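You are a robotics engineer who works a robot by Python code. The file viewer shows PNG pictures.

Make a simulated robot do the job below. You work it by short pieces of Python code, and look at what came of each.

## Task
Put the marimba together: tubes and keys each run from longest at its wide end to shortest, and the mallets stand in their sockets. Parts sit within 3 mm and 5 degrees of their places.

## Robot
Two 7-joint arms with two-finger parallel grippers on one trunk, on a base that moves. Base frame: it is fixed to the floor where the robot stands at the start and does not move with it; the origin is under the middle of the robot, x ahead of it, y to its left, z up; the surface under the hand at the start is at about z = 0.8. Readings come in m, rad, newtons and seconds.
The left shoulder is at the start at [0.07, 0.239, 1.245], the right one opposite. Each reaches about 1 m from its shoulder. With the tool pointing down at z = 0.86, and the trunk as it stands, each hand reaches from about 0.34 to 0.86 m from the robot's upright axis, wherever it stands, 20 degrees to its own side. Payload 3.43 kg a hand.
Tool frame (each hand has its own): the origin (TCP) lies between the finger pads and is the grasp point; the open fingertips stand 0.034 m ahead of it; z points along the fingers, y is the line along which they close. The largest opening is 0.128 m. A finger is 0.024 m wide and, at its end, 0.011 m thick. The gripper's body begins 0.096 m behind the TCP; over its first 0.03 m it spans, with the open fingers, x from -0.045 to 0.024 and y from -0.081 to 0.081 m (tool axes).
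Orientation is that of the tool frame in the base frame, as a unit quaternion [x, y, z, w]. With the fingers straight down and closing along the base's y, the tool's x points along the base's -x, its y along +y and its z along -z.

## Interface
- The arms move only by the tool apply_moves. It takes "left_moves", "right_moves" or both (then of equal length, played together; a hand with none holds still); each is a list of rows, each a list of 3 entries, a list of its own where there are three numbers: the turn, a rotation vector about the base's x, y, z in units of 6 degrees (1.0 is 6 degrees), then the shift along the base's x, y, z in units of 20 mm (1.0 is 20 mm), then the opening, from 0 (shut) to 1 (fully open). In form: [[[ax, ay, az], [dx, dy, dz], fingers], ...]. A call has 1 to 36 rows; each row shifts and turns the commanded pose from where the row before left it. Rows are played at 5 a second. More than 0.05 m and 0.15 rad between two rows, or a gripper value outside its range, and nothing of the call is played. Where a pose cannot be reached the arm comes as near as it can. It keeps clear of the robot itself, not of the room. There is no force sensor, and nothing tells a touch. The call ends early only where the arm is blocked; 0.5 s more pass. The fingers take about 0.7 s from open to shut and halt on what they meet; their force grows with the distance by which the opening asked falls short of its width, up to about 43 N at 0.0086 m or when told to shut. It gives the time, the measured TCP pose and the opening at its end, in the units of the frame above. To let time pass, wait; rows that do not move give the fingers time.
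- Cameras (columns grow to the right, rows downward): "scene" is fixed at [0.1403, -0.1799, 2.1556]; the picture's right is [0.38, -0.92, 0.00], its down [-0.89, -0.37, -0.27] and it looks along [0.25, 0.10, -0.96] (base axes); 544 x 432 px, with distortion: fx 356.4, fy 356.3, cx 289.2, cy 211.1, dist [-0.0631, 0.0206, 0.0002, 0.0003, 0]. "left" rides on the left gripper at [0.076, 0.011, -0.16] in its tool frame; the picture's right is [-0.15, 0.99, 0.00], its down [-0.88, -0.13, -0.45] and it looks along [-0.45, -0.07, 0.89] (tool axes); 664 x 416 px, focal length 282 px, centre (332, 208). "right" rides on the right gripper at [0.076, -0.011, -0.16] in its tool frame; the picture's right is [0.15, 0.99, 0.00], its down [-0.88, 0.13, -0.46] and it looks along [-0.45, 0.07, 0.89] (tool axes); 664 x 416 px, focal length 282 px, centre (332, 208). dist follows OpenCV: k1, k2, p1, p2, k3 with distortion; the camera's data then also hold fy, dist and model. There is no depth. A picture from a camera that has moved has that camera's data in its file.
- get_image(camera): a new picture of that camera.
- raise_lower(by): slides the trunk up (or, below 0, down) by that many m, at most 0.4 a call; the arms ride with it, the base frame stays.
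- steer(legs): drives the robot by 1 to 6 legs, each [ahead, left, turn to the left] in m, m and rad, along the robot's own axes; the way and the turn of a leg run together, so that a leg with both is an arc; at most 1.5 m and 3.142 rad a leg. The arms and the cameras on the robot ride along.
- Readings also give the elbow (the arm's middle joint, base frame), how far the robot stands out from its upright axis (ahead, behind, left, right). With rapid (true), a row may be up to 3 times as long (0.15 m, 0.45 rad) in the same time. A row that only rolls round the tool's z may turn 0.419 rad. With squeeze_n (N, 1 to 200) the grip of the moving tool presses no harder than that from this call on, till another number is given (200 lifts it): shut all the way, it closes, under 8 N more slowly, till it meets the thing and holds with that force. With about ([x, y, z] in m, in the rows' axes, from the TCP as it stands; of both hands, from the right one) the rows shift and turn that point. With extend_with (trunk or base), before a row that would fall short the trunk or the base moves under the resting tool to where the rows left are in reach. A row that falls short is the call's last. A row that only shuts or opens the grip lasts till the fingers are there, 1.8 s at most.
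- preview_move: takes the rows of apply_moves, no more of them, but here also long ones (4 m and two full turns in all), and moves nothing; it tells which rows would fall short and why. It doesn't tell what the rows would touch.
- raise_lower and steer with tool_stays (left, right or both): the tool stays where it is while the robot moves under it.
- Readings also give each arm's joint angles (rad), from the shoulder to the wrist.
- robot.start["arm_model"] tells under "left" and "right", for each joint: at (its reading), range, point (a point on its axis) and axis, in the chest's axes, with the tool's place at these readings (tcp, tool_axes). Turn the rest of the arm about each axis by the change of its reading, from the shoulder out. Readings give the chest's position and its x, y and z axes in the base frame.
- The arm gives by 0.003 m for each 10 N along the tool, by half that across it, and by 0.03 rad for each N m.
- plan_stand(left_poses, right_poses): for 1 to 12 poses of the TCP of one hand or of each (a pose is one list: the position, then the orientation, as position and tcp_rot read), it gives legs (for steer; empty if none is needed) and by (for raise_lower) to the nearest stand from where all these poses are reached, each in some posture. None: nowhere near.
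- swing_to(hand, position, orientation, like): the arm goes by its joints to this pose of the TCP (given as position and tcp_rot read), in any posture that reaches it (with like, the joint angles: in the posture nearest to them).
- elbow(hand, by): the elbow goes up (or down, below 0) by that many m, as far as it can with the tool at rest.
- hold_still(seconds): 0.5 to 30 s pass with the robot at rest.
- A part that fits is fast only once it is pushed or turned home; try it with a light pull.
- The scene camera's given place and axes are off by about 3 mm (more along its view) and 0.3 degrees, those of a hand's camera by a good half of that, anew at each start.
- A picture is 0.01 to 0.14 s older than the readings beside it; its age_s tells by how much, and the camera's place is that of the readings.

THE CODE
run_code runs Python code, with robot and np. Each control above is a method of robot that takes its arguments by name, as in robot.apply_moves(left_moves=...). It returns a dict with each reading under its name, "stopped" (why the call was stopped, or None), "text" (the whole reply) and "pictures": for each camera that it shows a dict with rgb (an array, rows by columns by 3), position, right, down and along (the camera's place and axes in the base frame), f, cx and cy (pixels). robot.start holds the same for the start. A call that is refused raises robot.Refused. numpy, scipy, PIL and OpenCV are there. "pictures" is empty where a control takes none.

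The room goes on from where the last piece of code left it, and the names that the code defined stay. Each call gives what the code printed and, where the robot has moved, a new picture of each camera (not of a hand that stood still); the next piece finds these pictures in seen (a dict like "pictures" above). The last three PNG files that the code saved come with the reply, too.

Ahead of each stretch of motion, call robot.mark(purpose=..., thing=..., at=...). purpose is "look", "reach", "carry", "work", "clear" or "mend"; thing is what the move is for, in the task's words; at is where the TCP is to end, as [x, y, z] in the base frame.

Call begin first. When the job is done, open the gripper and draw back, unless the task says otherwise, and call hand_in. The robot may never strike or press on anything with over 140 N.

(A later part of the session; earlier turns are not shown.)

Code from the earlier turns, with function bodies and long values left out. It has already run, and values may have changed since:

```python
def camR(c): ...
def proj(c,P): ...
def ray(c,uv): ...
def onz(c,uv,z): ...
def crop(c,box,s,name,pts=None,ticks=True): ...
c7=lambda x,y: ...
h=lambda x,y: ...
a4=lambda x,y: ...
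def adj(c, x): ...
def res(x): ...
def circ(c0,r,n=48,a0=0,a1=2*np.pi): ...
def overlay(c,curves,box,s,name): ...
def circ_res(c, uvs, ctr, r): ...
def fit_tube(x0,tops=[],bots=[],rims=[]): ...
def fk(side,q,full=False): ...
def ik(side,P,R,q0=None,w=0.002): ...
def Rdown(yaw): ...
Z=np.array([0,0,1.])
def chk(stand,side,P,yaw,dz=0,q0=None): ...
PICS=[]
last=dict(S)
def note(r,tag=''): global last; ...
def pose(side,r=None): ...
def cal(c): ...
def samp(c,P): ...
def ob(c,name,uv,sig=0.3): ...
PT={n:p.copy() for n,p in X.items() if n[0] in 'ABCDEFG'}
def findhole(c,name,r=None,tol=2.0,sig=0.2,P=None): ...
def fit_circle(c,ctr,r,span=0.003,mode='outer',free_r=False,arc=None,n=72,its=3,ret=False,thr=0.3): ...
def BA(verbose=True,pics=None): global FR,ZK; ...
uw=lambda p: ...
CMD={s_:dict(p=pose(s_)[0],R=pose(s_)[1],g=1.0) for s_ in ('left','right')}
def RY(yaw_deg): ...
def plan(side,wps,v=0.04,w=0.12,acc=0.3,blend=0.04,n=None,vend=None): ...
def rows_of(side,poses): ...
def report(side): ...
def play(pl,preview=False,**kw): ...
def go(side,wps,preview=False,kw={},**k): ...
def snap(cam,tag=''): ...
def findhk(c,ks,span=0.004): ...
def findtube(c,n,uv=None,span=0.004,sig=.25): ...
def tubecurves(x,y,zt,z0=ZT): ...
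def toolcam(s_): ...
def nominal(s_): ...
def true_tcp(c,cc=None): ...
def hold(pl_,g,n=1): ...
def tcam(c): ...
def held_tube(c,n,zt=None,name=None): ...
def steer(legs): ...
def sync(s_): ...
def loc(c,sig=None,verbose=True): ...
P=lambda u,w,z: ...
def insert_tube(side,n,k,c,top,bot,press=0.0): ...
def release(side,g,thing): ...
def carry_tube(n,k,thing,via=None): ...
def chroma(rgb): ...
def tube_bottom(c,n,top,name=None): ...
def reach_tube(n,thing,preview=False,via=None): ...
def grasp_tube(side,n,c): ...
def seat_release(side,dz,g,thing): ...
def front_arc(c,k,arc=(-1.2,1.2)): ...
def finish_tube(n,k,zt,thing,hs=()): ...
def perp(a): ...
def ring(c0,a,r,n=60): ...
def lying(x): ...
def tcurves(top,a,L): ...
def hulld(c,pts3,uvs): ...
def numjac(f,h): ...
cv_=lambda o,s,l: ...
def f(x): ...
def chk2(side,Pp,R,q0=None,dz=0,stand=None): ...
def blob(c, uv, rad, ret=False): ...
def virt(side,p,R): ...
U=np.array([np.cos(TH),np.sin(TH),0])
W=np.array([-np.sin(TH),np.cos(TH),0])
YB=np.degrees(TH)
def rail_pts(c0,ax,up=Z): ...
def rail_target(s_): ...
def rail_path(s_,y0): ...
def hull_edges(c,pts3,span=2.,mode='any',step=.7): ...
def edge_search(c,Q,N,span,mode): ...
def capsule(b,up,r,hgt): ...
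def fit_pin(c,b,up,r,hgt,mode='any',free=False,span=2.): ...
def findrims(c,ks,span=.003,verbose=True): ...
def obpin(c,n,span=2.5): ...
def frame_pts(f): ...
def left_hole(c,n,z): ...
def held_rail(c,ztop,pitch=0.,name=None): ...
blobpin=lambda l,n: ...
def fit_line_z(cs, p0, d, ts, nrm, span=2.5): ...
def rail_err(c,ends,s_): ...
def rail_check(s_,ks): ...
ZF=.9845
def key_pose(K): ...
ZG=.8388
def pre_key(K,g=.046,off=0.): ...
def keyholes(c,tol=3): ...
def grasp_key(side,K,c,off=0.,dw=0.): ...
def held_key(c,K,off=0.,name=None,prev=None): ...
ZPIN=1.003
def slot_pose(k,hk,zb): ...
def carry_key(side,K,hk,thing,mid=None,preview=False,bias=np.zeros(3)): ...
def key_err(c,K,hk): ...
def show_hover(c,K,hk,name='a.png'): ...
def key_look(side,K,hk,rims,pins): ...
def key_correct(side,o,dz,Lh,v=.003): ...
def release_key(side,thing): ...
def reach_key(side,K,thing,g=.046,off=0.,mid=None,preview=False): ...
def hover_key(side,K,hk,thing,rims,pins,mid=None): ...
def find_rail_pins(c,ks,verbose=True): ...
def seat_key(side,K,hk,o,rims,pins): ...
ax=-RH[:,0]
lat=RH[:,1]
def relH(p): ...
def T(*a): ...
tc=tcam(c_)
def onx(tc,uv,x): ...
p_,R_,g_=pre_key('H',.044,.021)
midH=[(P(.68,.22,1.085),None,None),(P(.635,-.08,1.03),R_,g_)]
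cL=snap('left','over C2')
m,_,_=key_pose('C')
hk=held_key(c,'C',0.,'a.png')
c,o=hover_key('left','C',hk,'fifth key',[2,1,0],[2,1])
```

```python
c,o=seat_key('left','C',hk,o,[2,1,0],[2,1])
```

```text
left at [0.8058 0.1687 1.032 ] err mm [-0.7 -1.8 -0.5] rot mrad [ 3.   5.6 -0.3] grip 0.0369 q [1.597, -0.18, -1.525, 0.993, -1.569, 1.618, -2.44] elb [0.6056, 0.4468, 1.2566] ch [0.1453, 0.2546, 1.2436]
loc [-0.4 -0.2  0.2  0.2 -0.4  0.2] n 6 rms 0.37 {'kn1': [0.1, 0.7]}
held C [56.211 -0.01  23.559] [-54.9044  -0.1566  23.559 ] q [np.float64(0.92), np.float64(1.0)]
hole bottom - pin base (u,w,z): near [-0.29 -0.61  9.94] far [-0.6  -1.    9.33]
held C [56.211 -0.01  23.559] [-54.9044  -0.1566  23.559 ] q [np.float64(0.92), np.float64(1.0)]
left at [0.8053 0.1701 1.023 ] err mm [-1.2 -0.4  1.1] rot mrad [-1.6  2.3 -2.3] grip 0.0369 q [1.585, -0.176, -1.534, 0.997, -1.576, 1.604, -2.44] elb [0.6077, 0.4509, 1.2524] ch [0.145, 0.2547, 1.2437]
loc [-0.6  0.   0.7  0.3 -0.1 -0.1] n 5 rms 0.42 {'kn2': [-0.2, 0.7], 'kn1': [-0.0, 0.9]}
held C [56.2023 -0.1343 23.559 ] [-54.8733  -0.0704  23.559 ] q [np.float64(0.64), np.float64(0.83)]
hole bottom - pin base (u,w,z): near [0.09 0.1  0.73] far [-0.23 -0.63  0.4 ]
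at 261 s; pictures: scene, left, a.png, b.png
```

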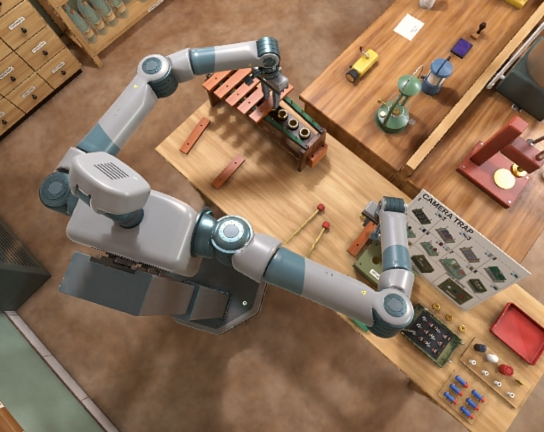

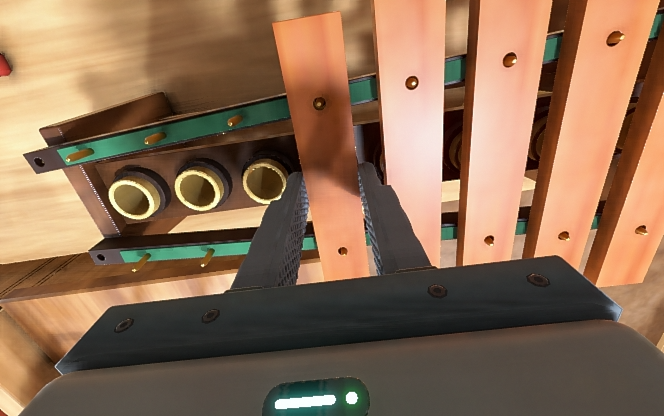

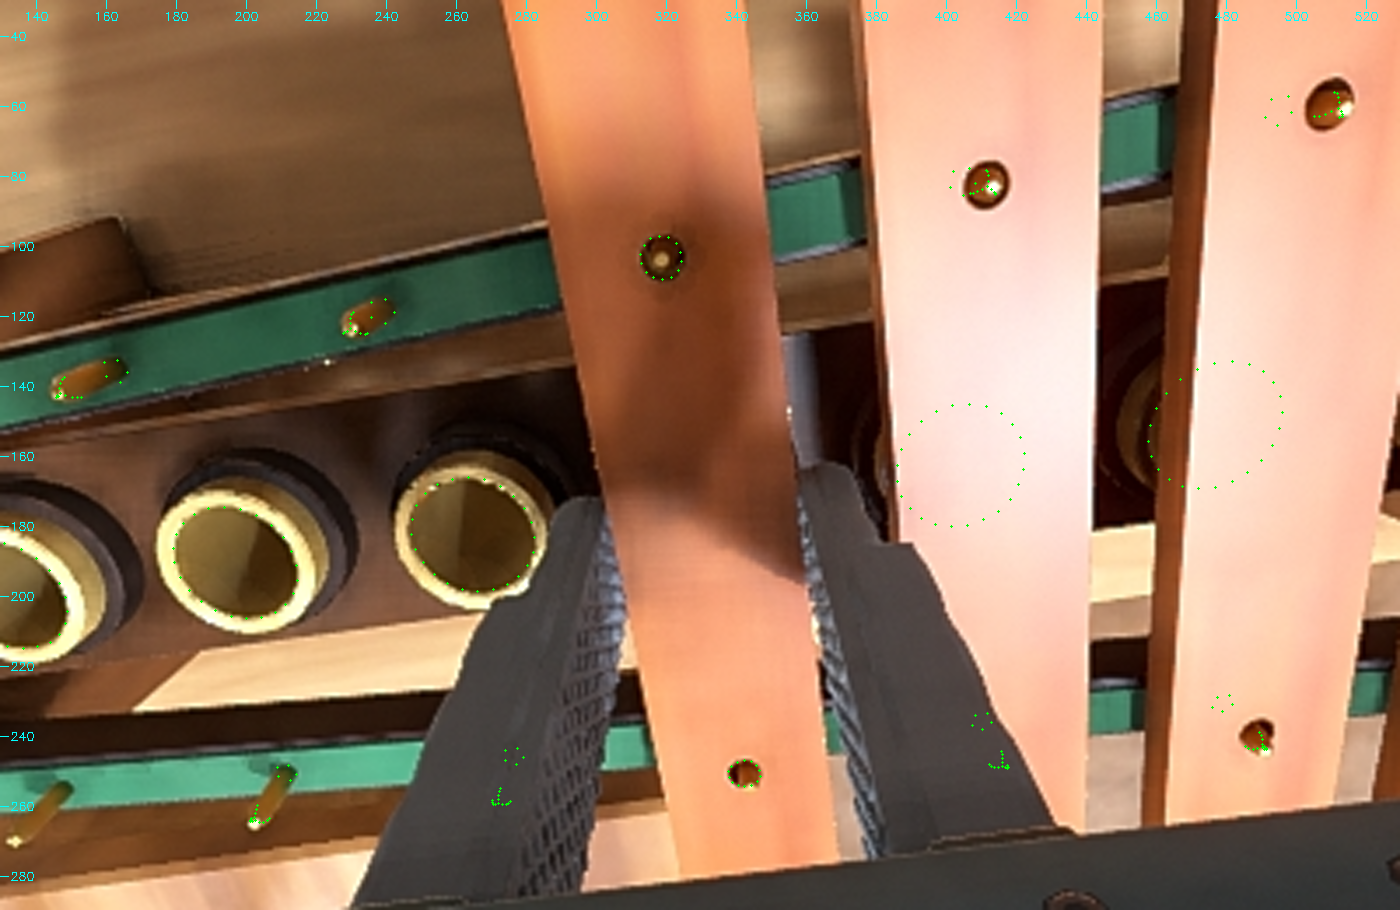

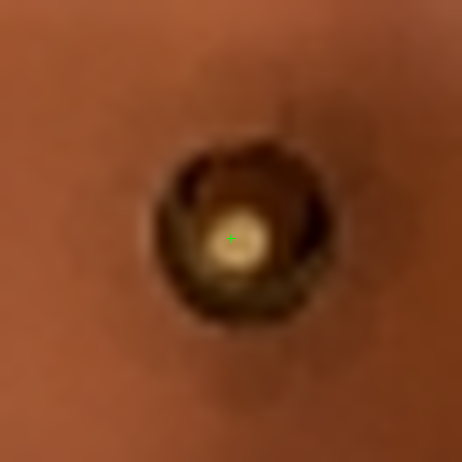

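```python
release_key('left','fifth key')
cS=snap('scene'); cs=cal(cS)
for uv in [(79,72),(50,95),(105,45),(140,20),(20,120)]:
    print(uv,[np.round(onz(cs,uv,z)[:2],2) for z in (0,.9,1.3)])
pA,RA,_=pre_key('A'); print(pA,chk2('right',np.r_[pA[:2],ZG],RA,[1.6,.43,-1.56,1.45,-1.53,1.61,-1.66]))
pD,RD,_=pre_key('D'); print(pD,chk2('right',np.r_[pD[:2],ZG],RD,[1.6,.43,-1.56,1.45,-1.53,1.61,-1.66]))
for pp in [(0.55,.72,1.12),(0.6,.75,1.1)]:
    print(chk2('left',pp,RY(YB+45),last['left_joint angles']))
crop(cS,(0,0,272,216),4,'a.png')
```

```text
left at [0.8055 0.1699 1.0234] err mm [-1.  -0.6  0.5] rot mrad [ 0.7  3.9 -2.3] grip 0.0431 q [1.585, -0.178, -1.532, 0.995, -1.576, 1.606, -2.442] elb [0.6063, 0.4472, 1.251] ch [0.1452, 0.2545, 1.2436]
(79, 72) [array([1.08, 1.86]), array([0.69, 1.01]), array([0.51, 0.63])]
(50, 95) [array([0.83, 1.96]), array([0.54, 1.06]), array([0.42, 0.67])]
(105, 45) [array([1.35, 1.81]), array([0.85, 0.98]), array([0.62, 0.61])]
(140, 20) [array([1.65, 1.68]), array([1.02, 0.9 ]), array([0.74, 0.56])]
(20, 120) [array([0.58, 2.05]), array([0.4 , 1.12]), array([0.32, 0.7 ])]
[0.6425 0.4575 0.888 ] (array([ 1.31, -0.03, -1.71,  1.47, -1.81,  1.42, -1.35]), np.float64(0.0), 'elb', array([0.642, 0.125, 1.134]), 'wr', array([0.642, 0.458, 1.075]))
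[0.5477 0.2576 0.888 ] (array([ 1.2 ,  0.42, -1.69,  2.17, -2.  ,  1.54, -0.95]), np.float64(0.0), 'elb', array([ 0.63 , -0.07 ,  1.097]), 'wr', array([0.548, 0.258, 1.075]))
(array([ 1.72,  1.26, -1.43,  2.1 , -1.38,  1.79, -1.96]), np.float64(0.0), 'elb', array([0.287, 0.917, 1.276]), 'wr', array([0.55 , 0.72 , 1.356]))
(array([ 1.68,  1.21, -1.46,  1.93, -1.46,  1.76, -2.1 ]), np.float64(0.0), 'elb', array([0.31 , 0.911, 1.27 ]), 'wr', array([0.6  , 0.75 , 1.336]))
at 262 s; pictures: scene, left, a.png
```

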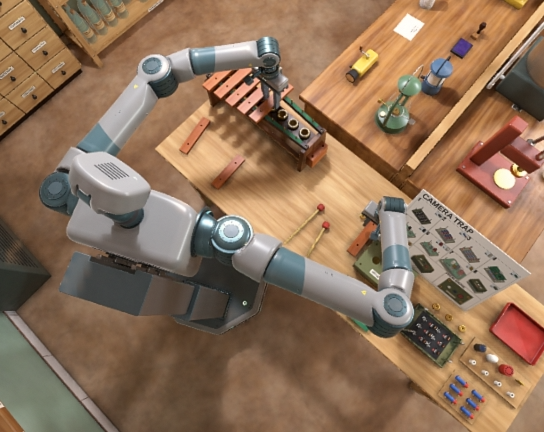

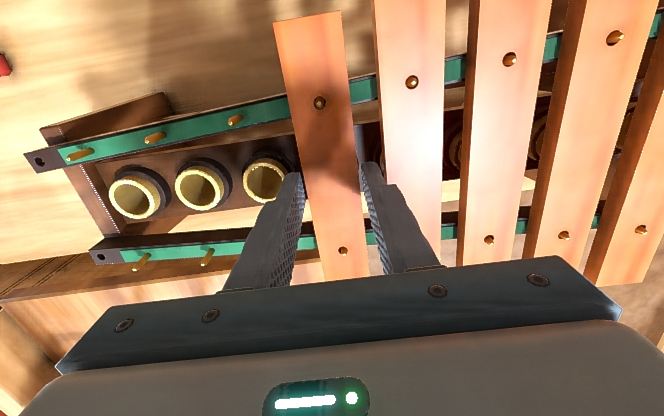

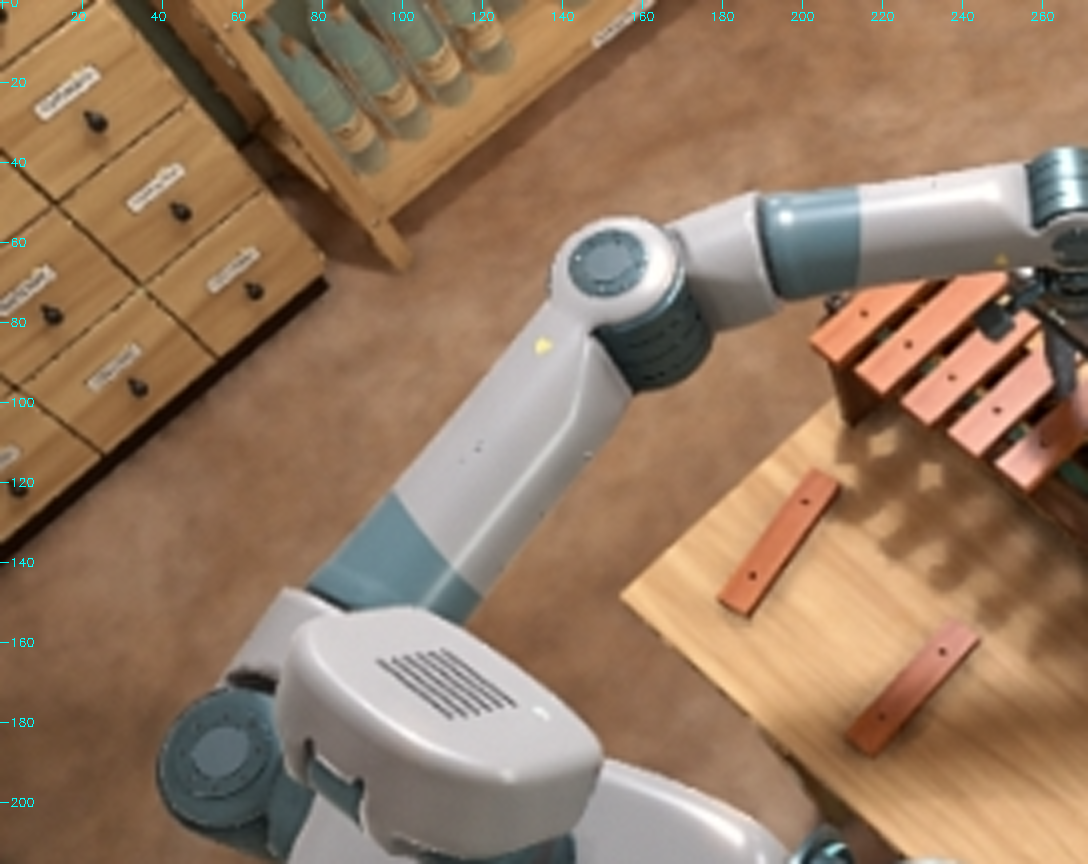

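```python
pk=np.array([.60,.75,1.11]); c_=CMD['left']['p']
pl_=plan('left',[(c_+Z*.075,None,None),(P(.60,.66,1.12),RY(YB+20),None),(pk,RY(YB+45),None)],v=.04,blend=.05)
print(len(pl_)); robot.mark(purpose='clear',thing='fifth key',at=pk.tolist()); play({'left':pl_})
cR=snap('right','over H2'); print(keyholes(cR)); loc(cR)
cc=cal(cR); m,y,_=key_pose('H'); g=m+ax*.021
def fingers_box(g,op,zs=(.8045,.8515)):
    out=[]
    for sg in (1,-1):
        for z_,t_ in zip(zs,(.010,.0155)):
            cs_=[np.r_[(g+ax*a_+lat*sg*l_)[:2],z_] for a_,l_ in [(-.012,op/2),(.012,op/2),(.012,op/2+t_),(-.012,op/2+t_),(-.012,op/2)]]
            out+= [np.linspace(cs_[i],cs_[i+1],8) for i in range(4)]
    return out
overlay(cc,fingers_box(g,.044),(230,40,420,250),6,'a.png')
```

```text
21
left at [0.6004 0.7504 1.1087] err mm [ 0.4  0.4 -1.3] rot mrad [-1.5 -2.4  2.5] grip 0.0431 q [1.662, 1.21, -1.401, 1.93, -1.45, 1.792, -2.089] elb [0.3135, 0.9131, 1.2667] ch [0.1455, 0.2573, 1.2449]
[('H0', np.float64(3.63)), ('H1', np.float64(3.66))]
loc [ 0.1 -0.1 -0.4  0.   0.3 -0.5] n 2 rms 0.15 {}
at 267 s; pictures: scene, left, a.png
```

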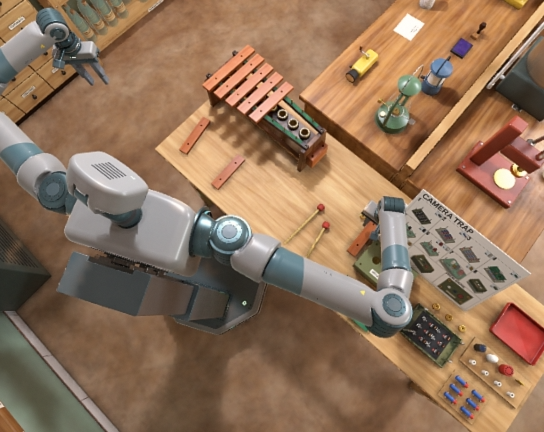

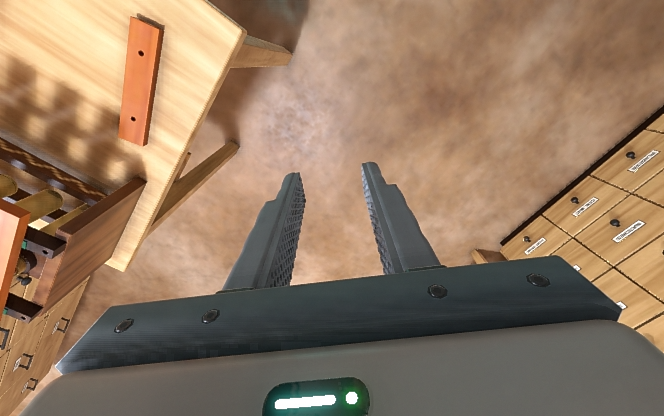

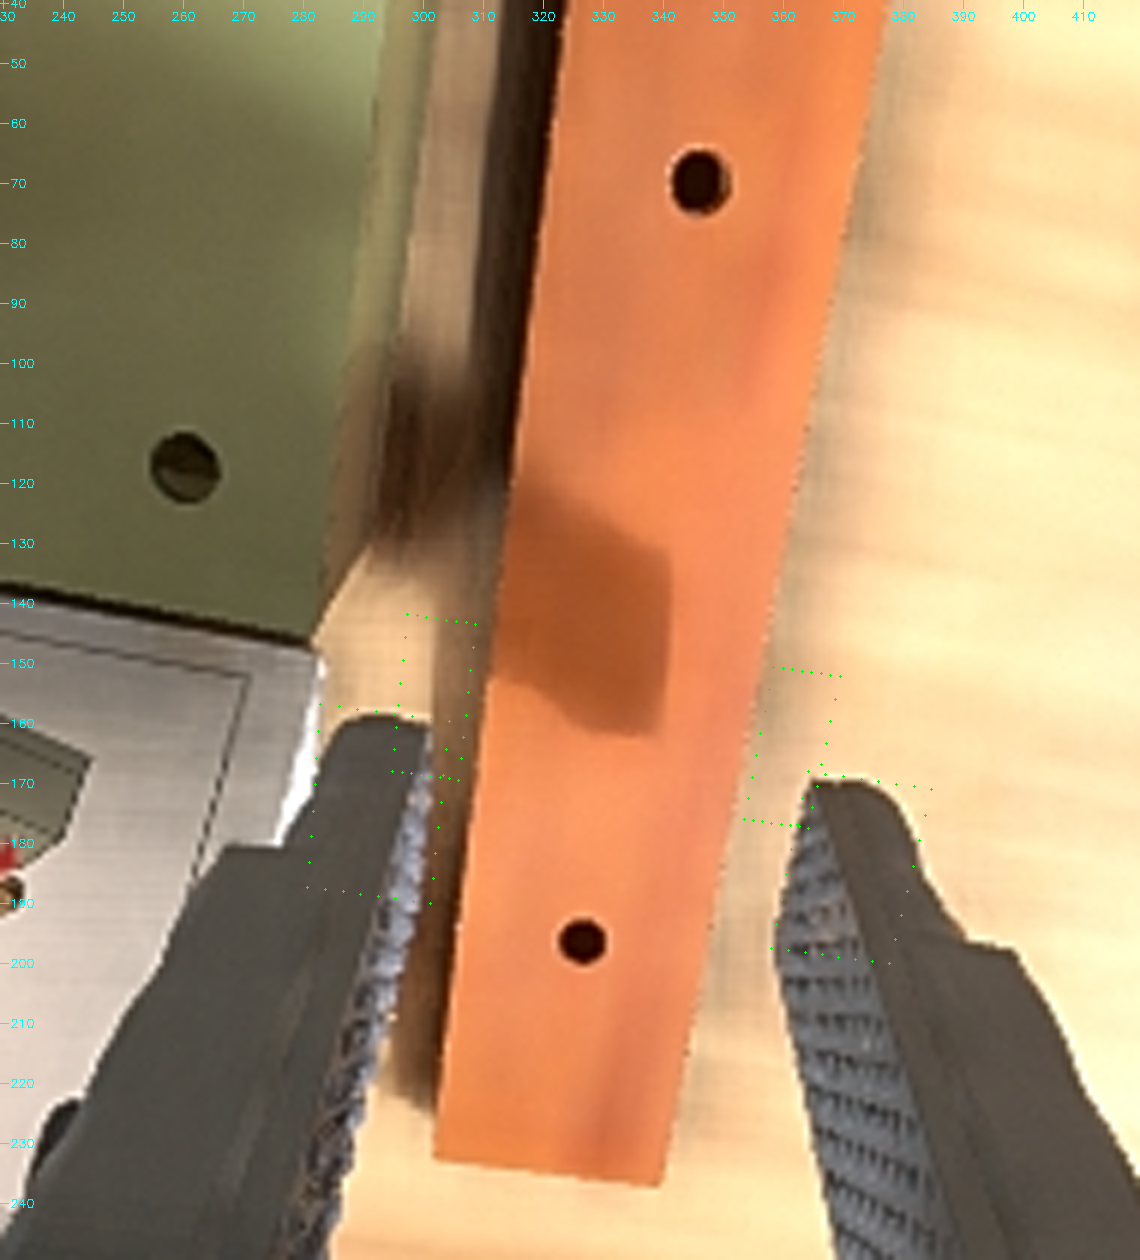

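```python
robot.mark(purpose='reach',thing='sixth key',at=[g[0],g[1],ZG])
c=grasp_key('right','H',cR,off=.021); print(c['grip'])
hk=held_key(c,'H',.021,'a.png')
hov,Rh=slot_pose(2,hk,ZPIN+.007); print(uw(hov))
midH2=[(P(.635,-.06,1.04),Rh,None),(P(.69,.17,1.085),Rh,None),(P(.715,.30,1.078),Rh,None)]
carry_key('right','H',hk,'sixth key',midH2,preview=True)
```

```text
tip-cmd [-1.6637 -0.2281  0.5578] rot [ 3.118   2.6927 -2.6055]
right at [ 0.5366 -0.3483  0.8397] err mm [-0.3  0.4  1.2] rot mrad [ 4.2  1.4 -1.2] grip 0.0369 q [1.29, 1.752, -1.838, 1.89, -1.7, 1.042, -2.56] elb [0.2454, -0.4024, 1.2492] ch [0.1456, 0.2572, 1.2449]
0.0369
held H [74.0156  0.1269 24.8116] [-31.0823   0.2975  24.8116] q [np.float64(0.94), np.float64(0.97)]
[0.7227 0.3772 1.0488]
rows 26 clear over pins 0.0085
26 every row is in reach
at 269 s; pictures: scene, right, a.png
```

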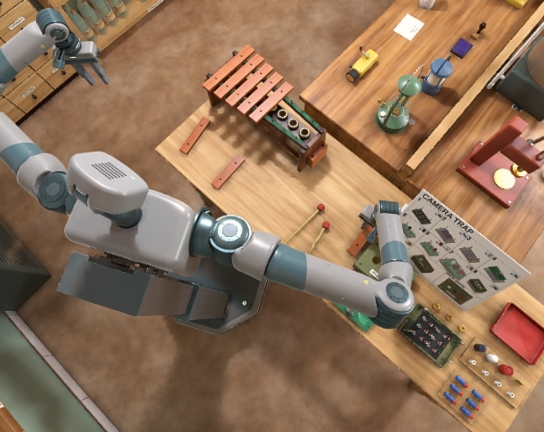

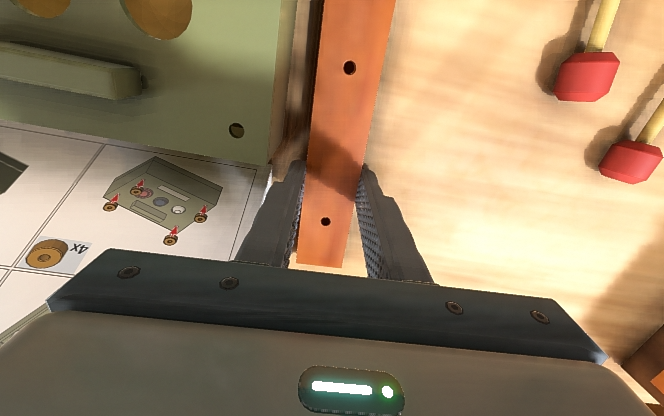

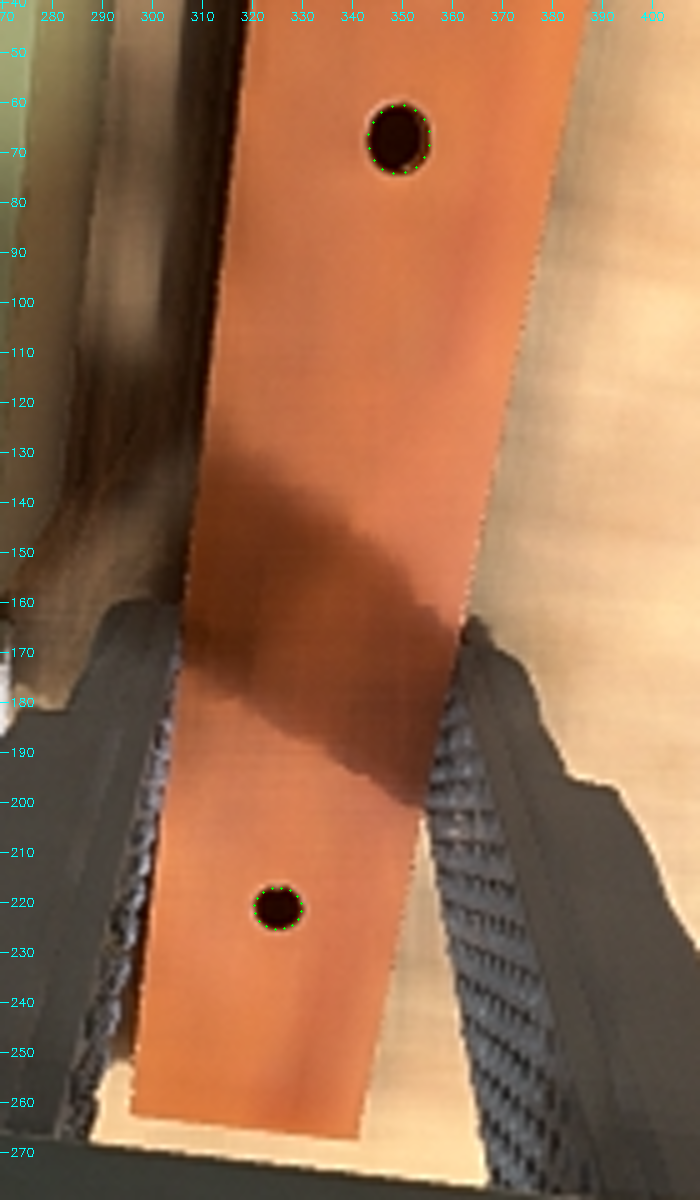

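```python
c,o=hover_key('right','H',hk,'sixth key',[1,0],[1,0],midH2)
```

```text
rows 26 clear over pins 0.0085
right at [0.8065 0.1087 1.0491] err mm [-1.3 -0.7  0.3] rot mrad [6.3 0.9 2.5] grip 0.0369 q [1.536, 0.693, -1.403, 1.662, -1.583, 1.71, -1.71] elb [0.6204, -0.1766, 1.2417] ch [0.1465, 0.2582, 1.2442]
120 [(1, [0.0, -0.9], np.float64(14.4), np.float64(0.71)), (0, [0.2, -0.5], np.float64(14.1), np.float64(0.96))]
[('kn1', [-1.0, 0.2], np.float64(0.88)), ('kf1', [0.1, 0.3], np.float64(0.98)), ('kn0', [-0.9, 0.0], np.float64(0.94)), ('kf0', [0.0, 0.2], np.float64(1.0))]
loc [ 0.3 -0.1  0.5  0.2  0.1  0.2] n 5 rms 0.46 {'kn1': [-0.1, 1.0], 'kn0': [-0.1, 0.8]}
held H [74.0607  0.082  24.8116] [-30.9781   0.2584  24.8116] q [np.float64(0.97), np.float64(1.0)]
hole bottom - pin base (u,w,z): near [-0.33 -1.47 25.84] far [-0.3  -1.18 25.64]
at 275 s; pictures: scene, right, a.png, b.png
```

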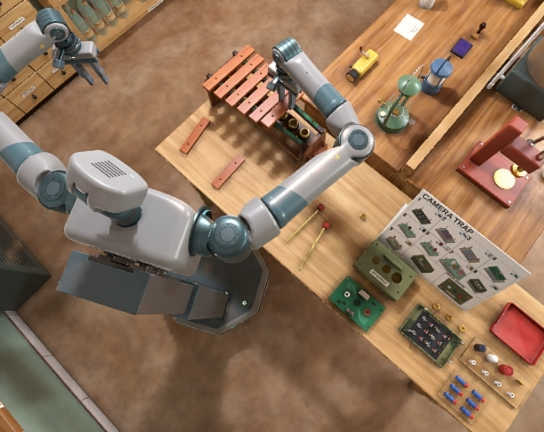

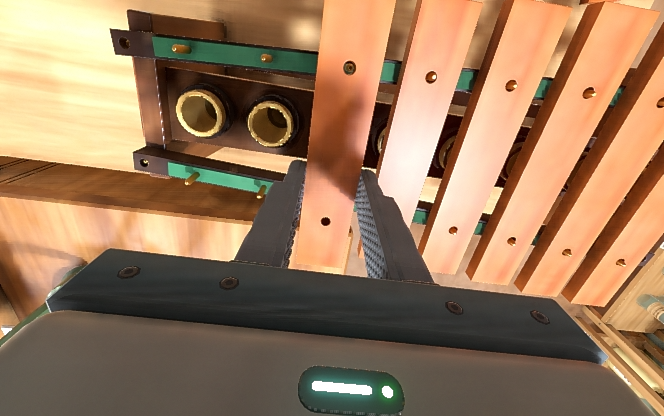

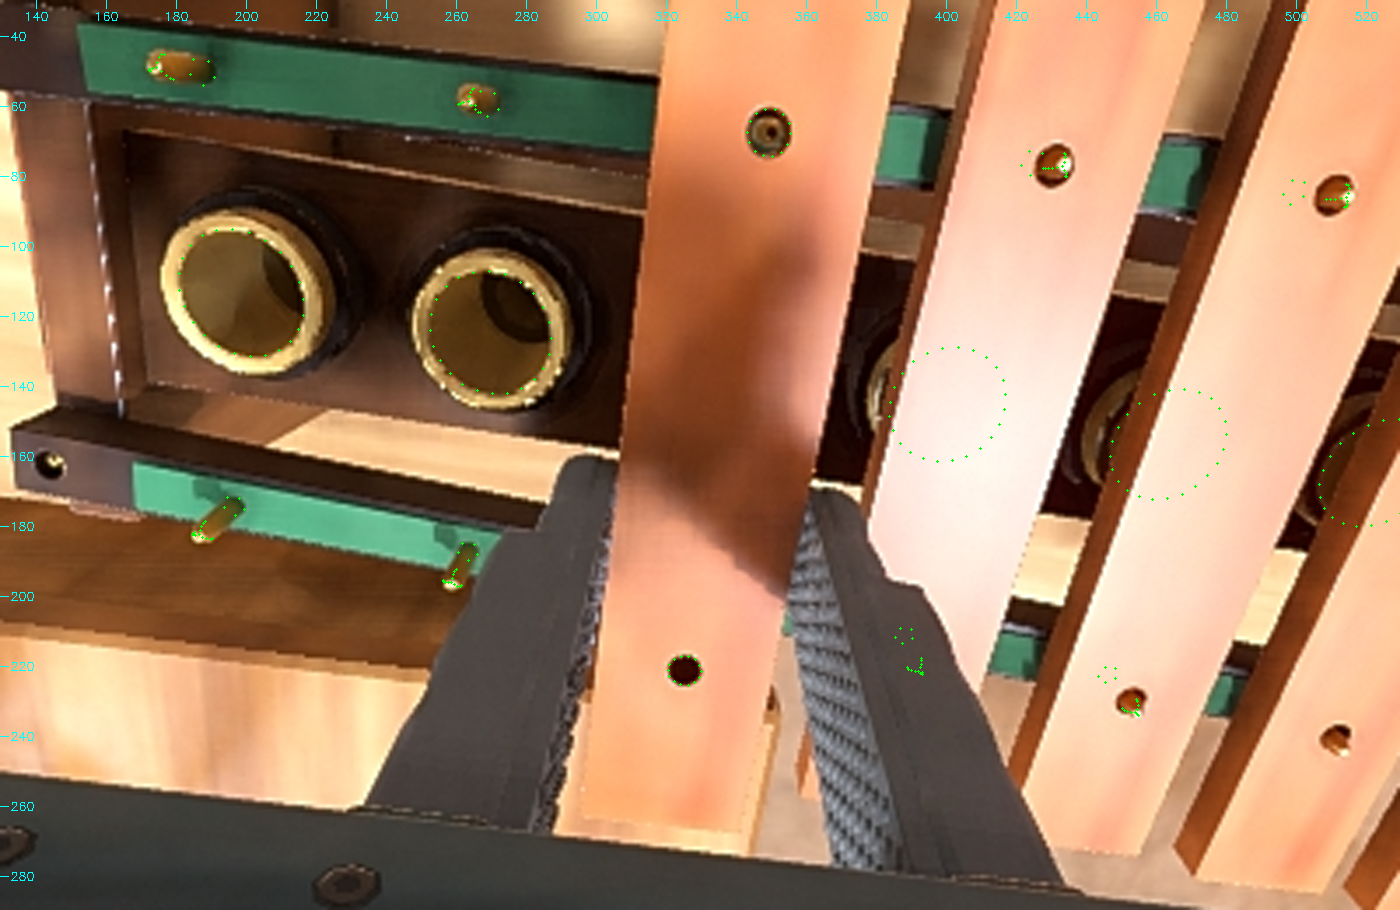

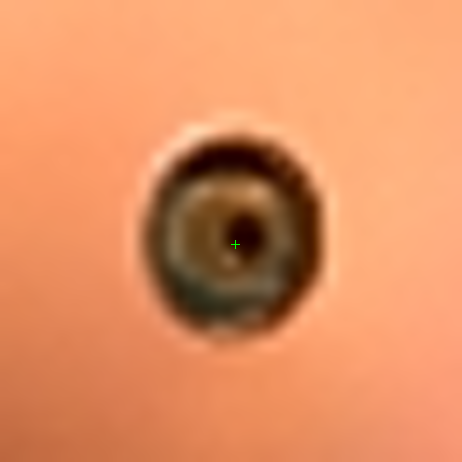

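```python
o=[x+W*.0006+U*.0002 for x in o]
c,o=seat_key('right','H',hk,o,[1,0],[1,0])
```

```text
right at [0.8067 0.11   1.0341] err mm [-1.5 -0.1  0.5] rot mrad [6.3 0.9 2.5] grip 0.0369 q [1.513, 0.693, -1.41, 1.665, -1.604, 1.689, -1.712] elb [0.619, -0.174, 1.2308] ch [0.1465, 0.2582, 1.2442]
loc [-0.8 -0.7  0.1  0.5 -0.2 -0.1] n 5 rms 0.49 {'kn1': [-0.3, 0.8], 'kn0': [-0.1, 1.0]}
held H [74.0251  0.0845 24.8116] [-30.9975   0.2759  24.8116] q [np.float64(1.0), np.float64(0.97)]
hole bottom - pin base (u,w,z): near [ 0.01 -0.78 10.57] far [ 0.04 -0.61 10.5 ]
held H [74.0251  0.0845 24.8116] [-30.9975   0.2759  24.8116] q [np.float64(1.0), np.float64(0.97)]
right at [0.8082 0.1087 1.022 ] err mm [-0.  -1.4 -0. ] rot mrad [2.7 3.6 2.5] grip 0.0369 q [1.518, 0.693, -1.445, 1.662, -1.6, 1.662, -1.712] elb [0.6211, -0.1729, 1.2302] ch [0.1464, 0.2592, 1.2442]
loc [ 0.3 -0.3 -0.1  0.3  0.   0.2] n 5 rms 0.34 {}
held H [74.0491  0.0236 24.8116] [-30.893    0.3138  24.8116] q [np.float64(0.81), np.float64(0.78)]
hole bottom - pin base (u,w,z): near [ 0.21 -0.78 -1.16] far [ 0.25 -0.65 -1.63]
at 278 s; pictures: scene, right, a.png, b.png
```

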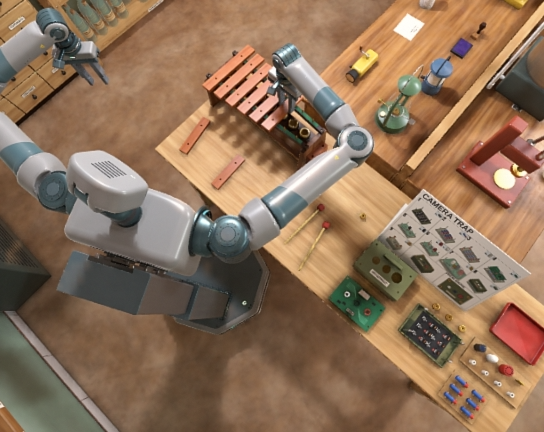

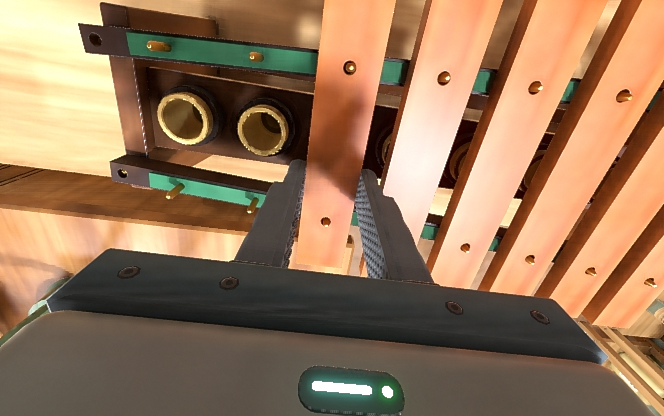

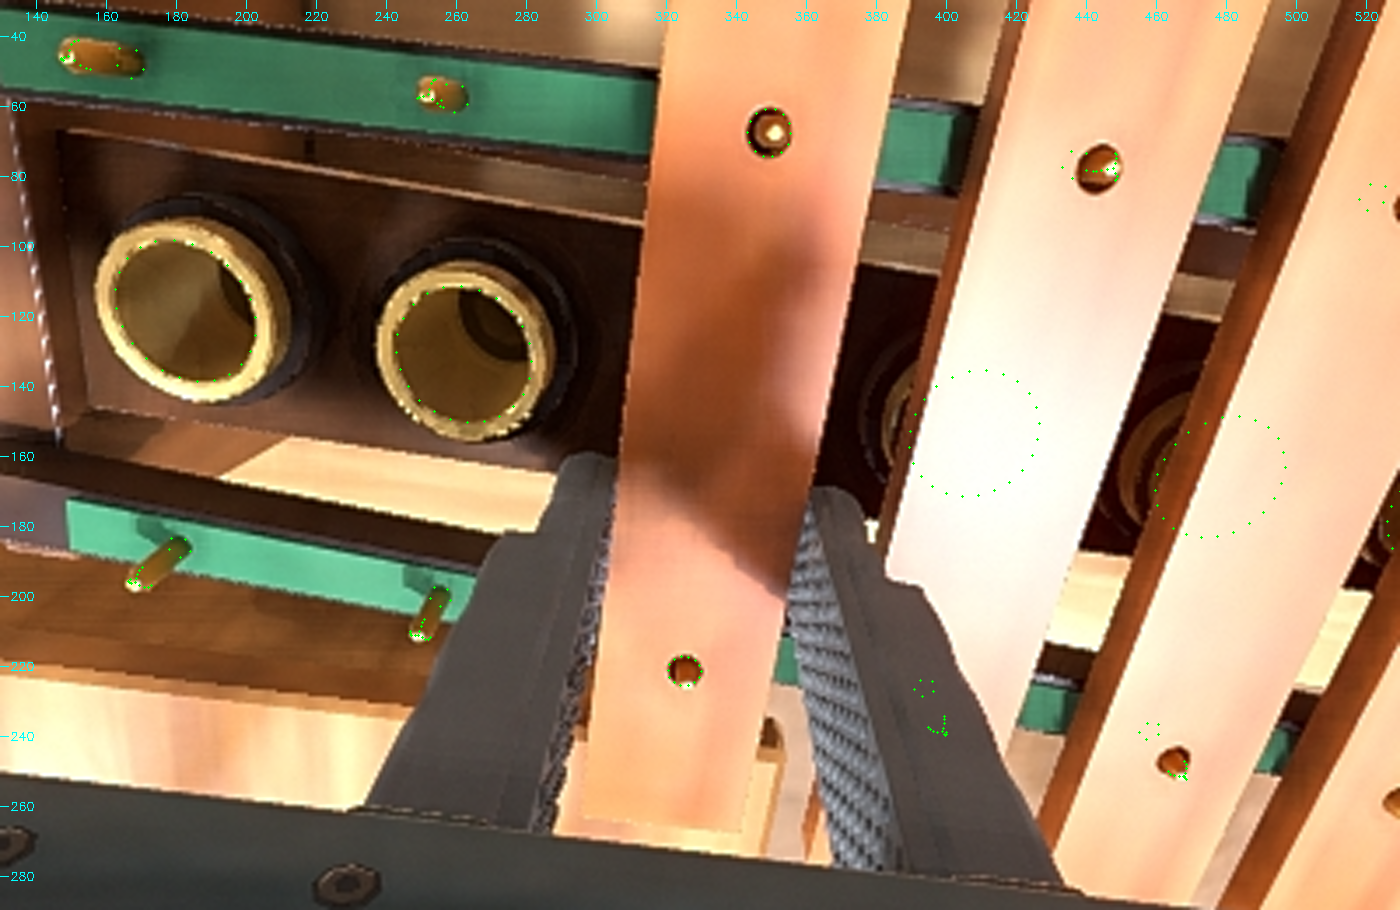

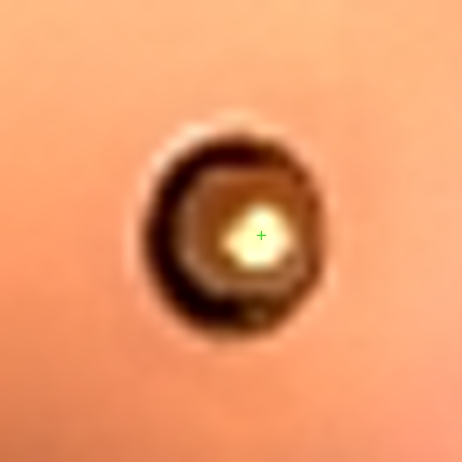

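```python
release_key('right','sixth key')
reach_key('right','A','seventh key',preview=True)
for pp in [P(.6,.47,1.075),P(.49,.567,1.06),np.r_[pA[:2],.938]]:
    print(chk2('right',pp,RA,last['right_joint angles']))
```

```text
right at [0.8068 0.1086 1.0241] err mm [-1.4 -1.5  1.1] rot mrad [1.  5.9 2.5] grip 0.0429 q [1.52, 0.695, -1.445, 1.662, -1.599, 1.665, -1.712] elb [0.6195, -0.1772, 1.2299] ch [0.1464, 0.2592, 1.2441]
19 every row is in reach
(array([ 1.59,  0.47, -1.43,  1.8 , -1.52,  1.72, -1.56]), np.float64(0.0), 'elb', array([ 0.653, -0.088,  1.26 ]), 'wr', array([0.724, 0.238, 1.311]))
(array([ 1.58,  0.19, -1.45,  1.78, -1.54,  1.69, -1.3 ]), np.float64(0.0), 'elb', array([0.669, 0.032, 1.255]), 'wr', array([0.653, 0.367, 1.296]))
(array([ 1.39, -0.02, -1.55,  1.56, -1.75,  1.59, -1.32]), np.float64(0.0), 'elb', array([0.652, 0.12 , 1.172]), 'wr', array([0.642, 0.458, 1.174]))
at 279 s; pictures: scene, right
```

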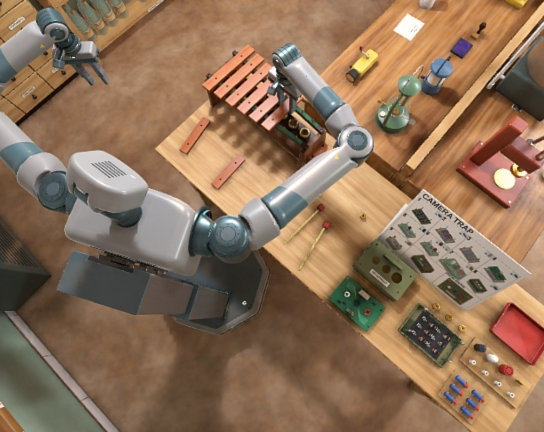

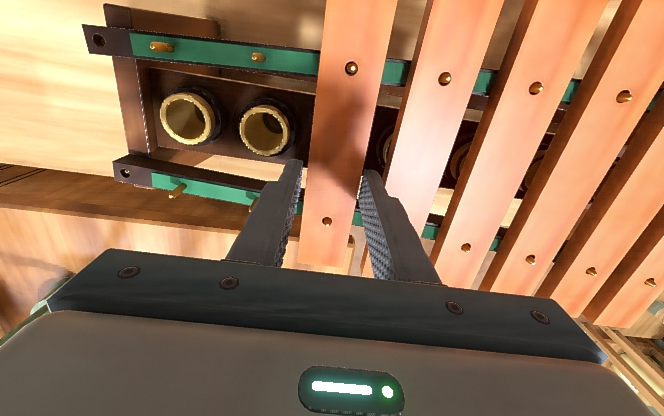

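```python
cR=reach_key('right','A','seventh key')
```

```text
right at [0.6414 0.4567 0.8873] err mm [-1.1 -0.8 -0.7] rot mrad [ 0.   0.  -2.4] grip 0.0449 q [1.351, -0.009, -1.621, 1.557, -1.791, 1.518, -1.311] elb [0.6521, 0.115, 1.1491] ch [0.1465, 0.2594, 1.2446]
[('A0', np.float64(3.69)), ('A1', np.float64(3.73)), ('D0', np.float64(3.69))]
loc [-0.5  0.9  0.7 -0.3 -0.  -0.4] n 3 rms 0.1 {}
at 283 s; pictures: scene, right
```

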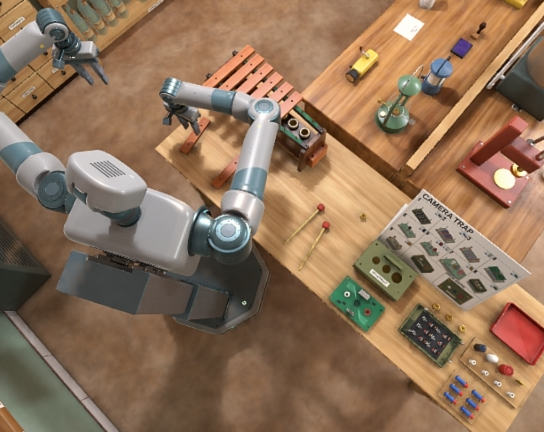

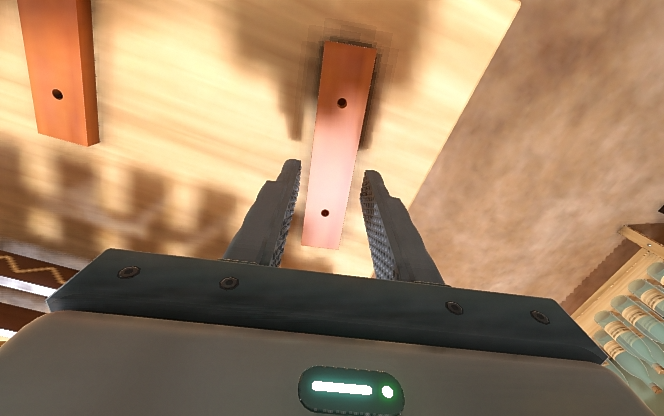

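```python
m,_,_=key_pose('A'); robot.mark(purpose='reach',thing='seventh key',at=[m[0],m[1],ZG])
c=grasp_key('right','A',cR); print(c['grip'])
hk=held_key(c,'A',0.,'a.png')
ZT=ZF+.014
def placed_hole(c_,n,guess=None):
    cc=cal(c_); p0=PT[n] if n in PT else np.r_[PT['k'+n[1:]][:2],ZT]
    uv=proj(cc,p0)
    if not(10<uv[0]<654 and 10<uv[1]<275): return None
    ctr,r_,q=fit_circle(cc,p0,.0036,span=.002,mode='outer',free_r=False,n=36)
    ctr,r_,q=fit_circle(cc,ctr,.0036,span=.001,mode='outer',free_r=False,n=36)
    return ctr,q
for i in (120,121,122):
    c_=PICS[i]; print(i,c_['tag'])
    for n in ('pn3','pn4','pf4','pf5'):
        r=placed_hole(c_,n)
        if r: print('  ',n,np.round((uw(r[0])-uw(np.r_[PT['k'+n[1:]][:2],ZT]))*1000,2),round(r[1],2))
hov,Rh=slot_pose(1,hk,ZPIN+.007)
midA=[(P(.455,.60,1.045),Rh,None),(P(.56,.43,1.08),Rh,None)]
carry_key('right','A',hk,'seventh key',midA,preview=True)
```

```text
tip-cmd [-0.3276 -0.7242 -0.6004] rot [-1.0905  2.8838 -2.868 ]
right at [0.6418 0.4577 0.8382] err mm [-1.  -0.5 -1. ] rot mrad [-2.   0.1 -2.4] grip 0.037 q [1.29, -0.019, -1.67, 1.501, -1.847, 1.459, -1.339] elb [0.6472, 0.1188, 1.1236] ch [0.1465, 0.2594, 1.2445]
0.037
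held A [49.5253  0.1585 23.6162] [-48.5158   0.1673  23.6162] q [np.float64(0.44), np.float64(0.94)]
120 hover H
   pn3 [ 0.11 -0.17  0.  ] 0.83
   pn4 [-0.18  0.    0.  ] 1.0
   pf4 [-0.6   0.33  0.  ] 0.89
   pf5 [-1.41  0.23  0.  ] 0.86
121 
   pn3 [ 0.2  -0.02  0.  ] 0.81
   pn4 [-0.06  0.31  0.  ] 0.83
   pf4 [-0.27  0.63  0.  ] 0.86
   pf5 [-0.83  0.61  0.  ] 0.86
122 
   pn3 [ 0.47 -0.82  0.  ] 0.81
   pn4 [ 0.24 -0.94  0.  ] 0.89
   pf4 [-0.89 -0.67  0.  ] 0.83
   pf5 [-1.66 -1.25  0.  ] 0.83
rows 23 clear over pins 0.0086
23 every row is in reach
at 286 s; pictures: scene, right, a.png
```

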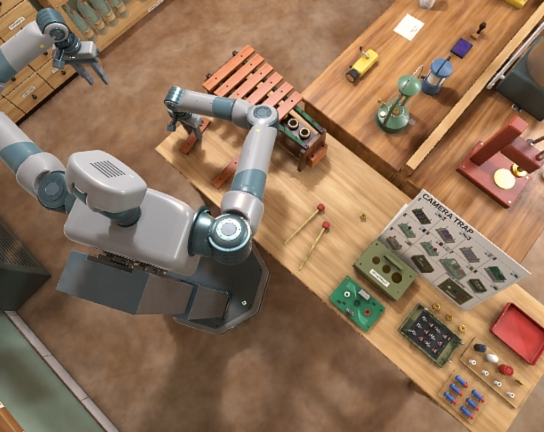

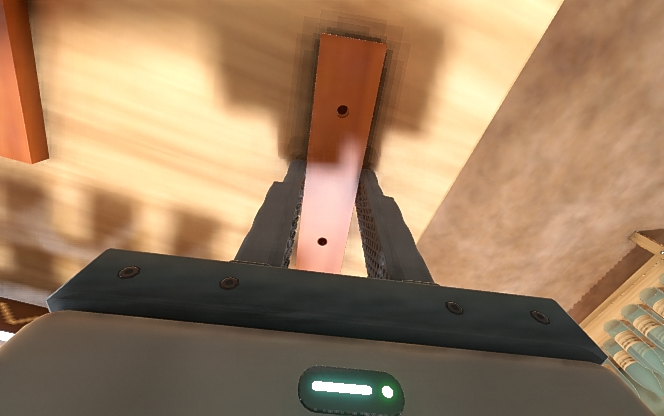

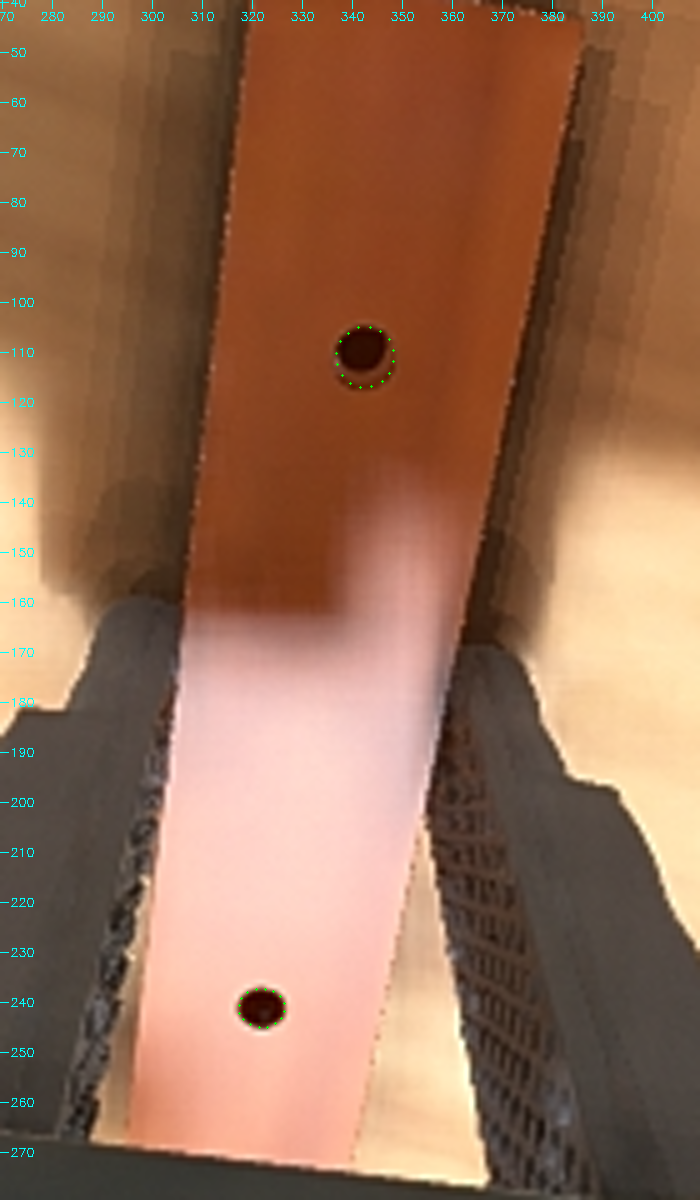

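```python
for n in ('pn3','pn4','pf4'):
    PT[n]=np.mean([placed_hole(PICS[i],n)[0] for i in (120,121,122)],0)
_keyholes=keyholes
PLACED=['pn3','pn4','pf4']
def keyholes(c,tol=3):
    out=_keyholes(c,tol)
    if c['cam']!='scene' and uw(c['tcp'][0])[0]>.62:
        for n in PLACED:
            r=placed_hole(c,n)
            if r and r[1]>.7:
                uv=proj(cal(c),r[0])
                if not(236<uv[0]<440 and uv[1]>155): ob(c,n,uv,.5); out.append(n)
    return out
print(type(PICS[-1]['tcp']),PICS[-1]['tcp'][0])
c,o=hover_key('right','A',hk,'seventh key',[0],[0],midA)
```

```text
<class 'tuple'> [0.6418 0.4577 0.8382]
rows 23 clear over pins 0.0086
right at [0.7673 0.0647 1.0482] err mm [-1.8  0.9  0.6] rot mrad [ 2.3  1.6 -3.8] grip 0.037 q [1.513, 0.824, -1.379, 1.822, -1.573, 1.723, -1.679] elb [0.5897, -0.2207, 1.2338] ch [0.146, 0.2565, 1.2456]
125 [(0, [-0.0, 0.7], np.float64(14.1), np.float64(0.9))]
[('kn0', [-0.9, -0.5], np.float64(0.91)), ('kf0', [-1.0, 0.0], np.float64(0.79))]
loc [-0.4  0.3  0.5 -0.  -0.3  0.1] n 5 rms 0.44 {'kn0': [0.4, 1.2]}
held A [49.2833  0.3238 23.6162] [-48.5529   0.2195  23.6162] q [np.float64(0.78), np.float64(1.0)]
hole bottom - pin base (u,w,z): near [-0.42 -0.93 25.45] far [-0.87 -1.19 25.13]
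at 291 s; pictures: scene, right, a.png, b.png
```

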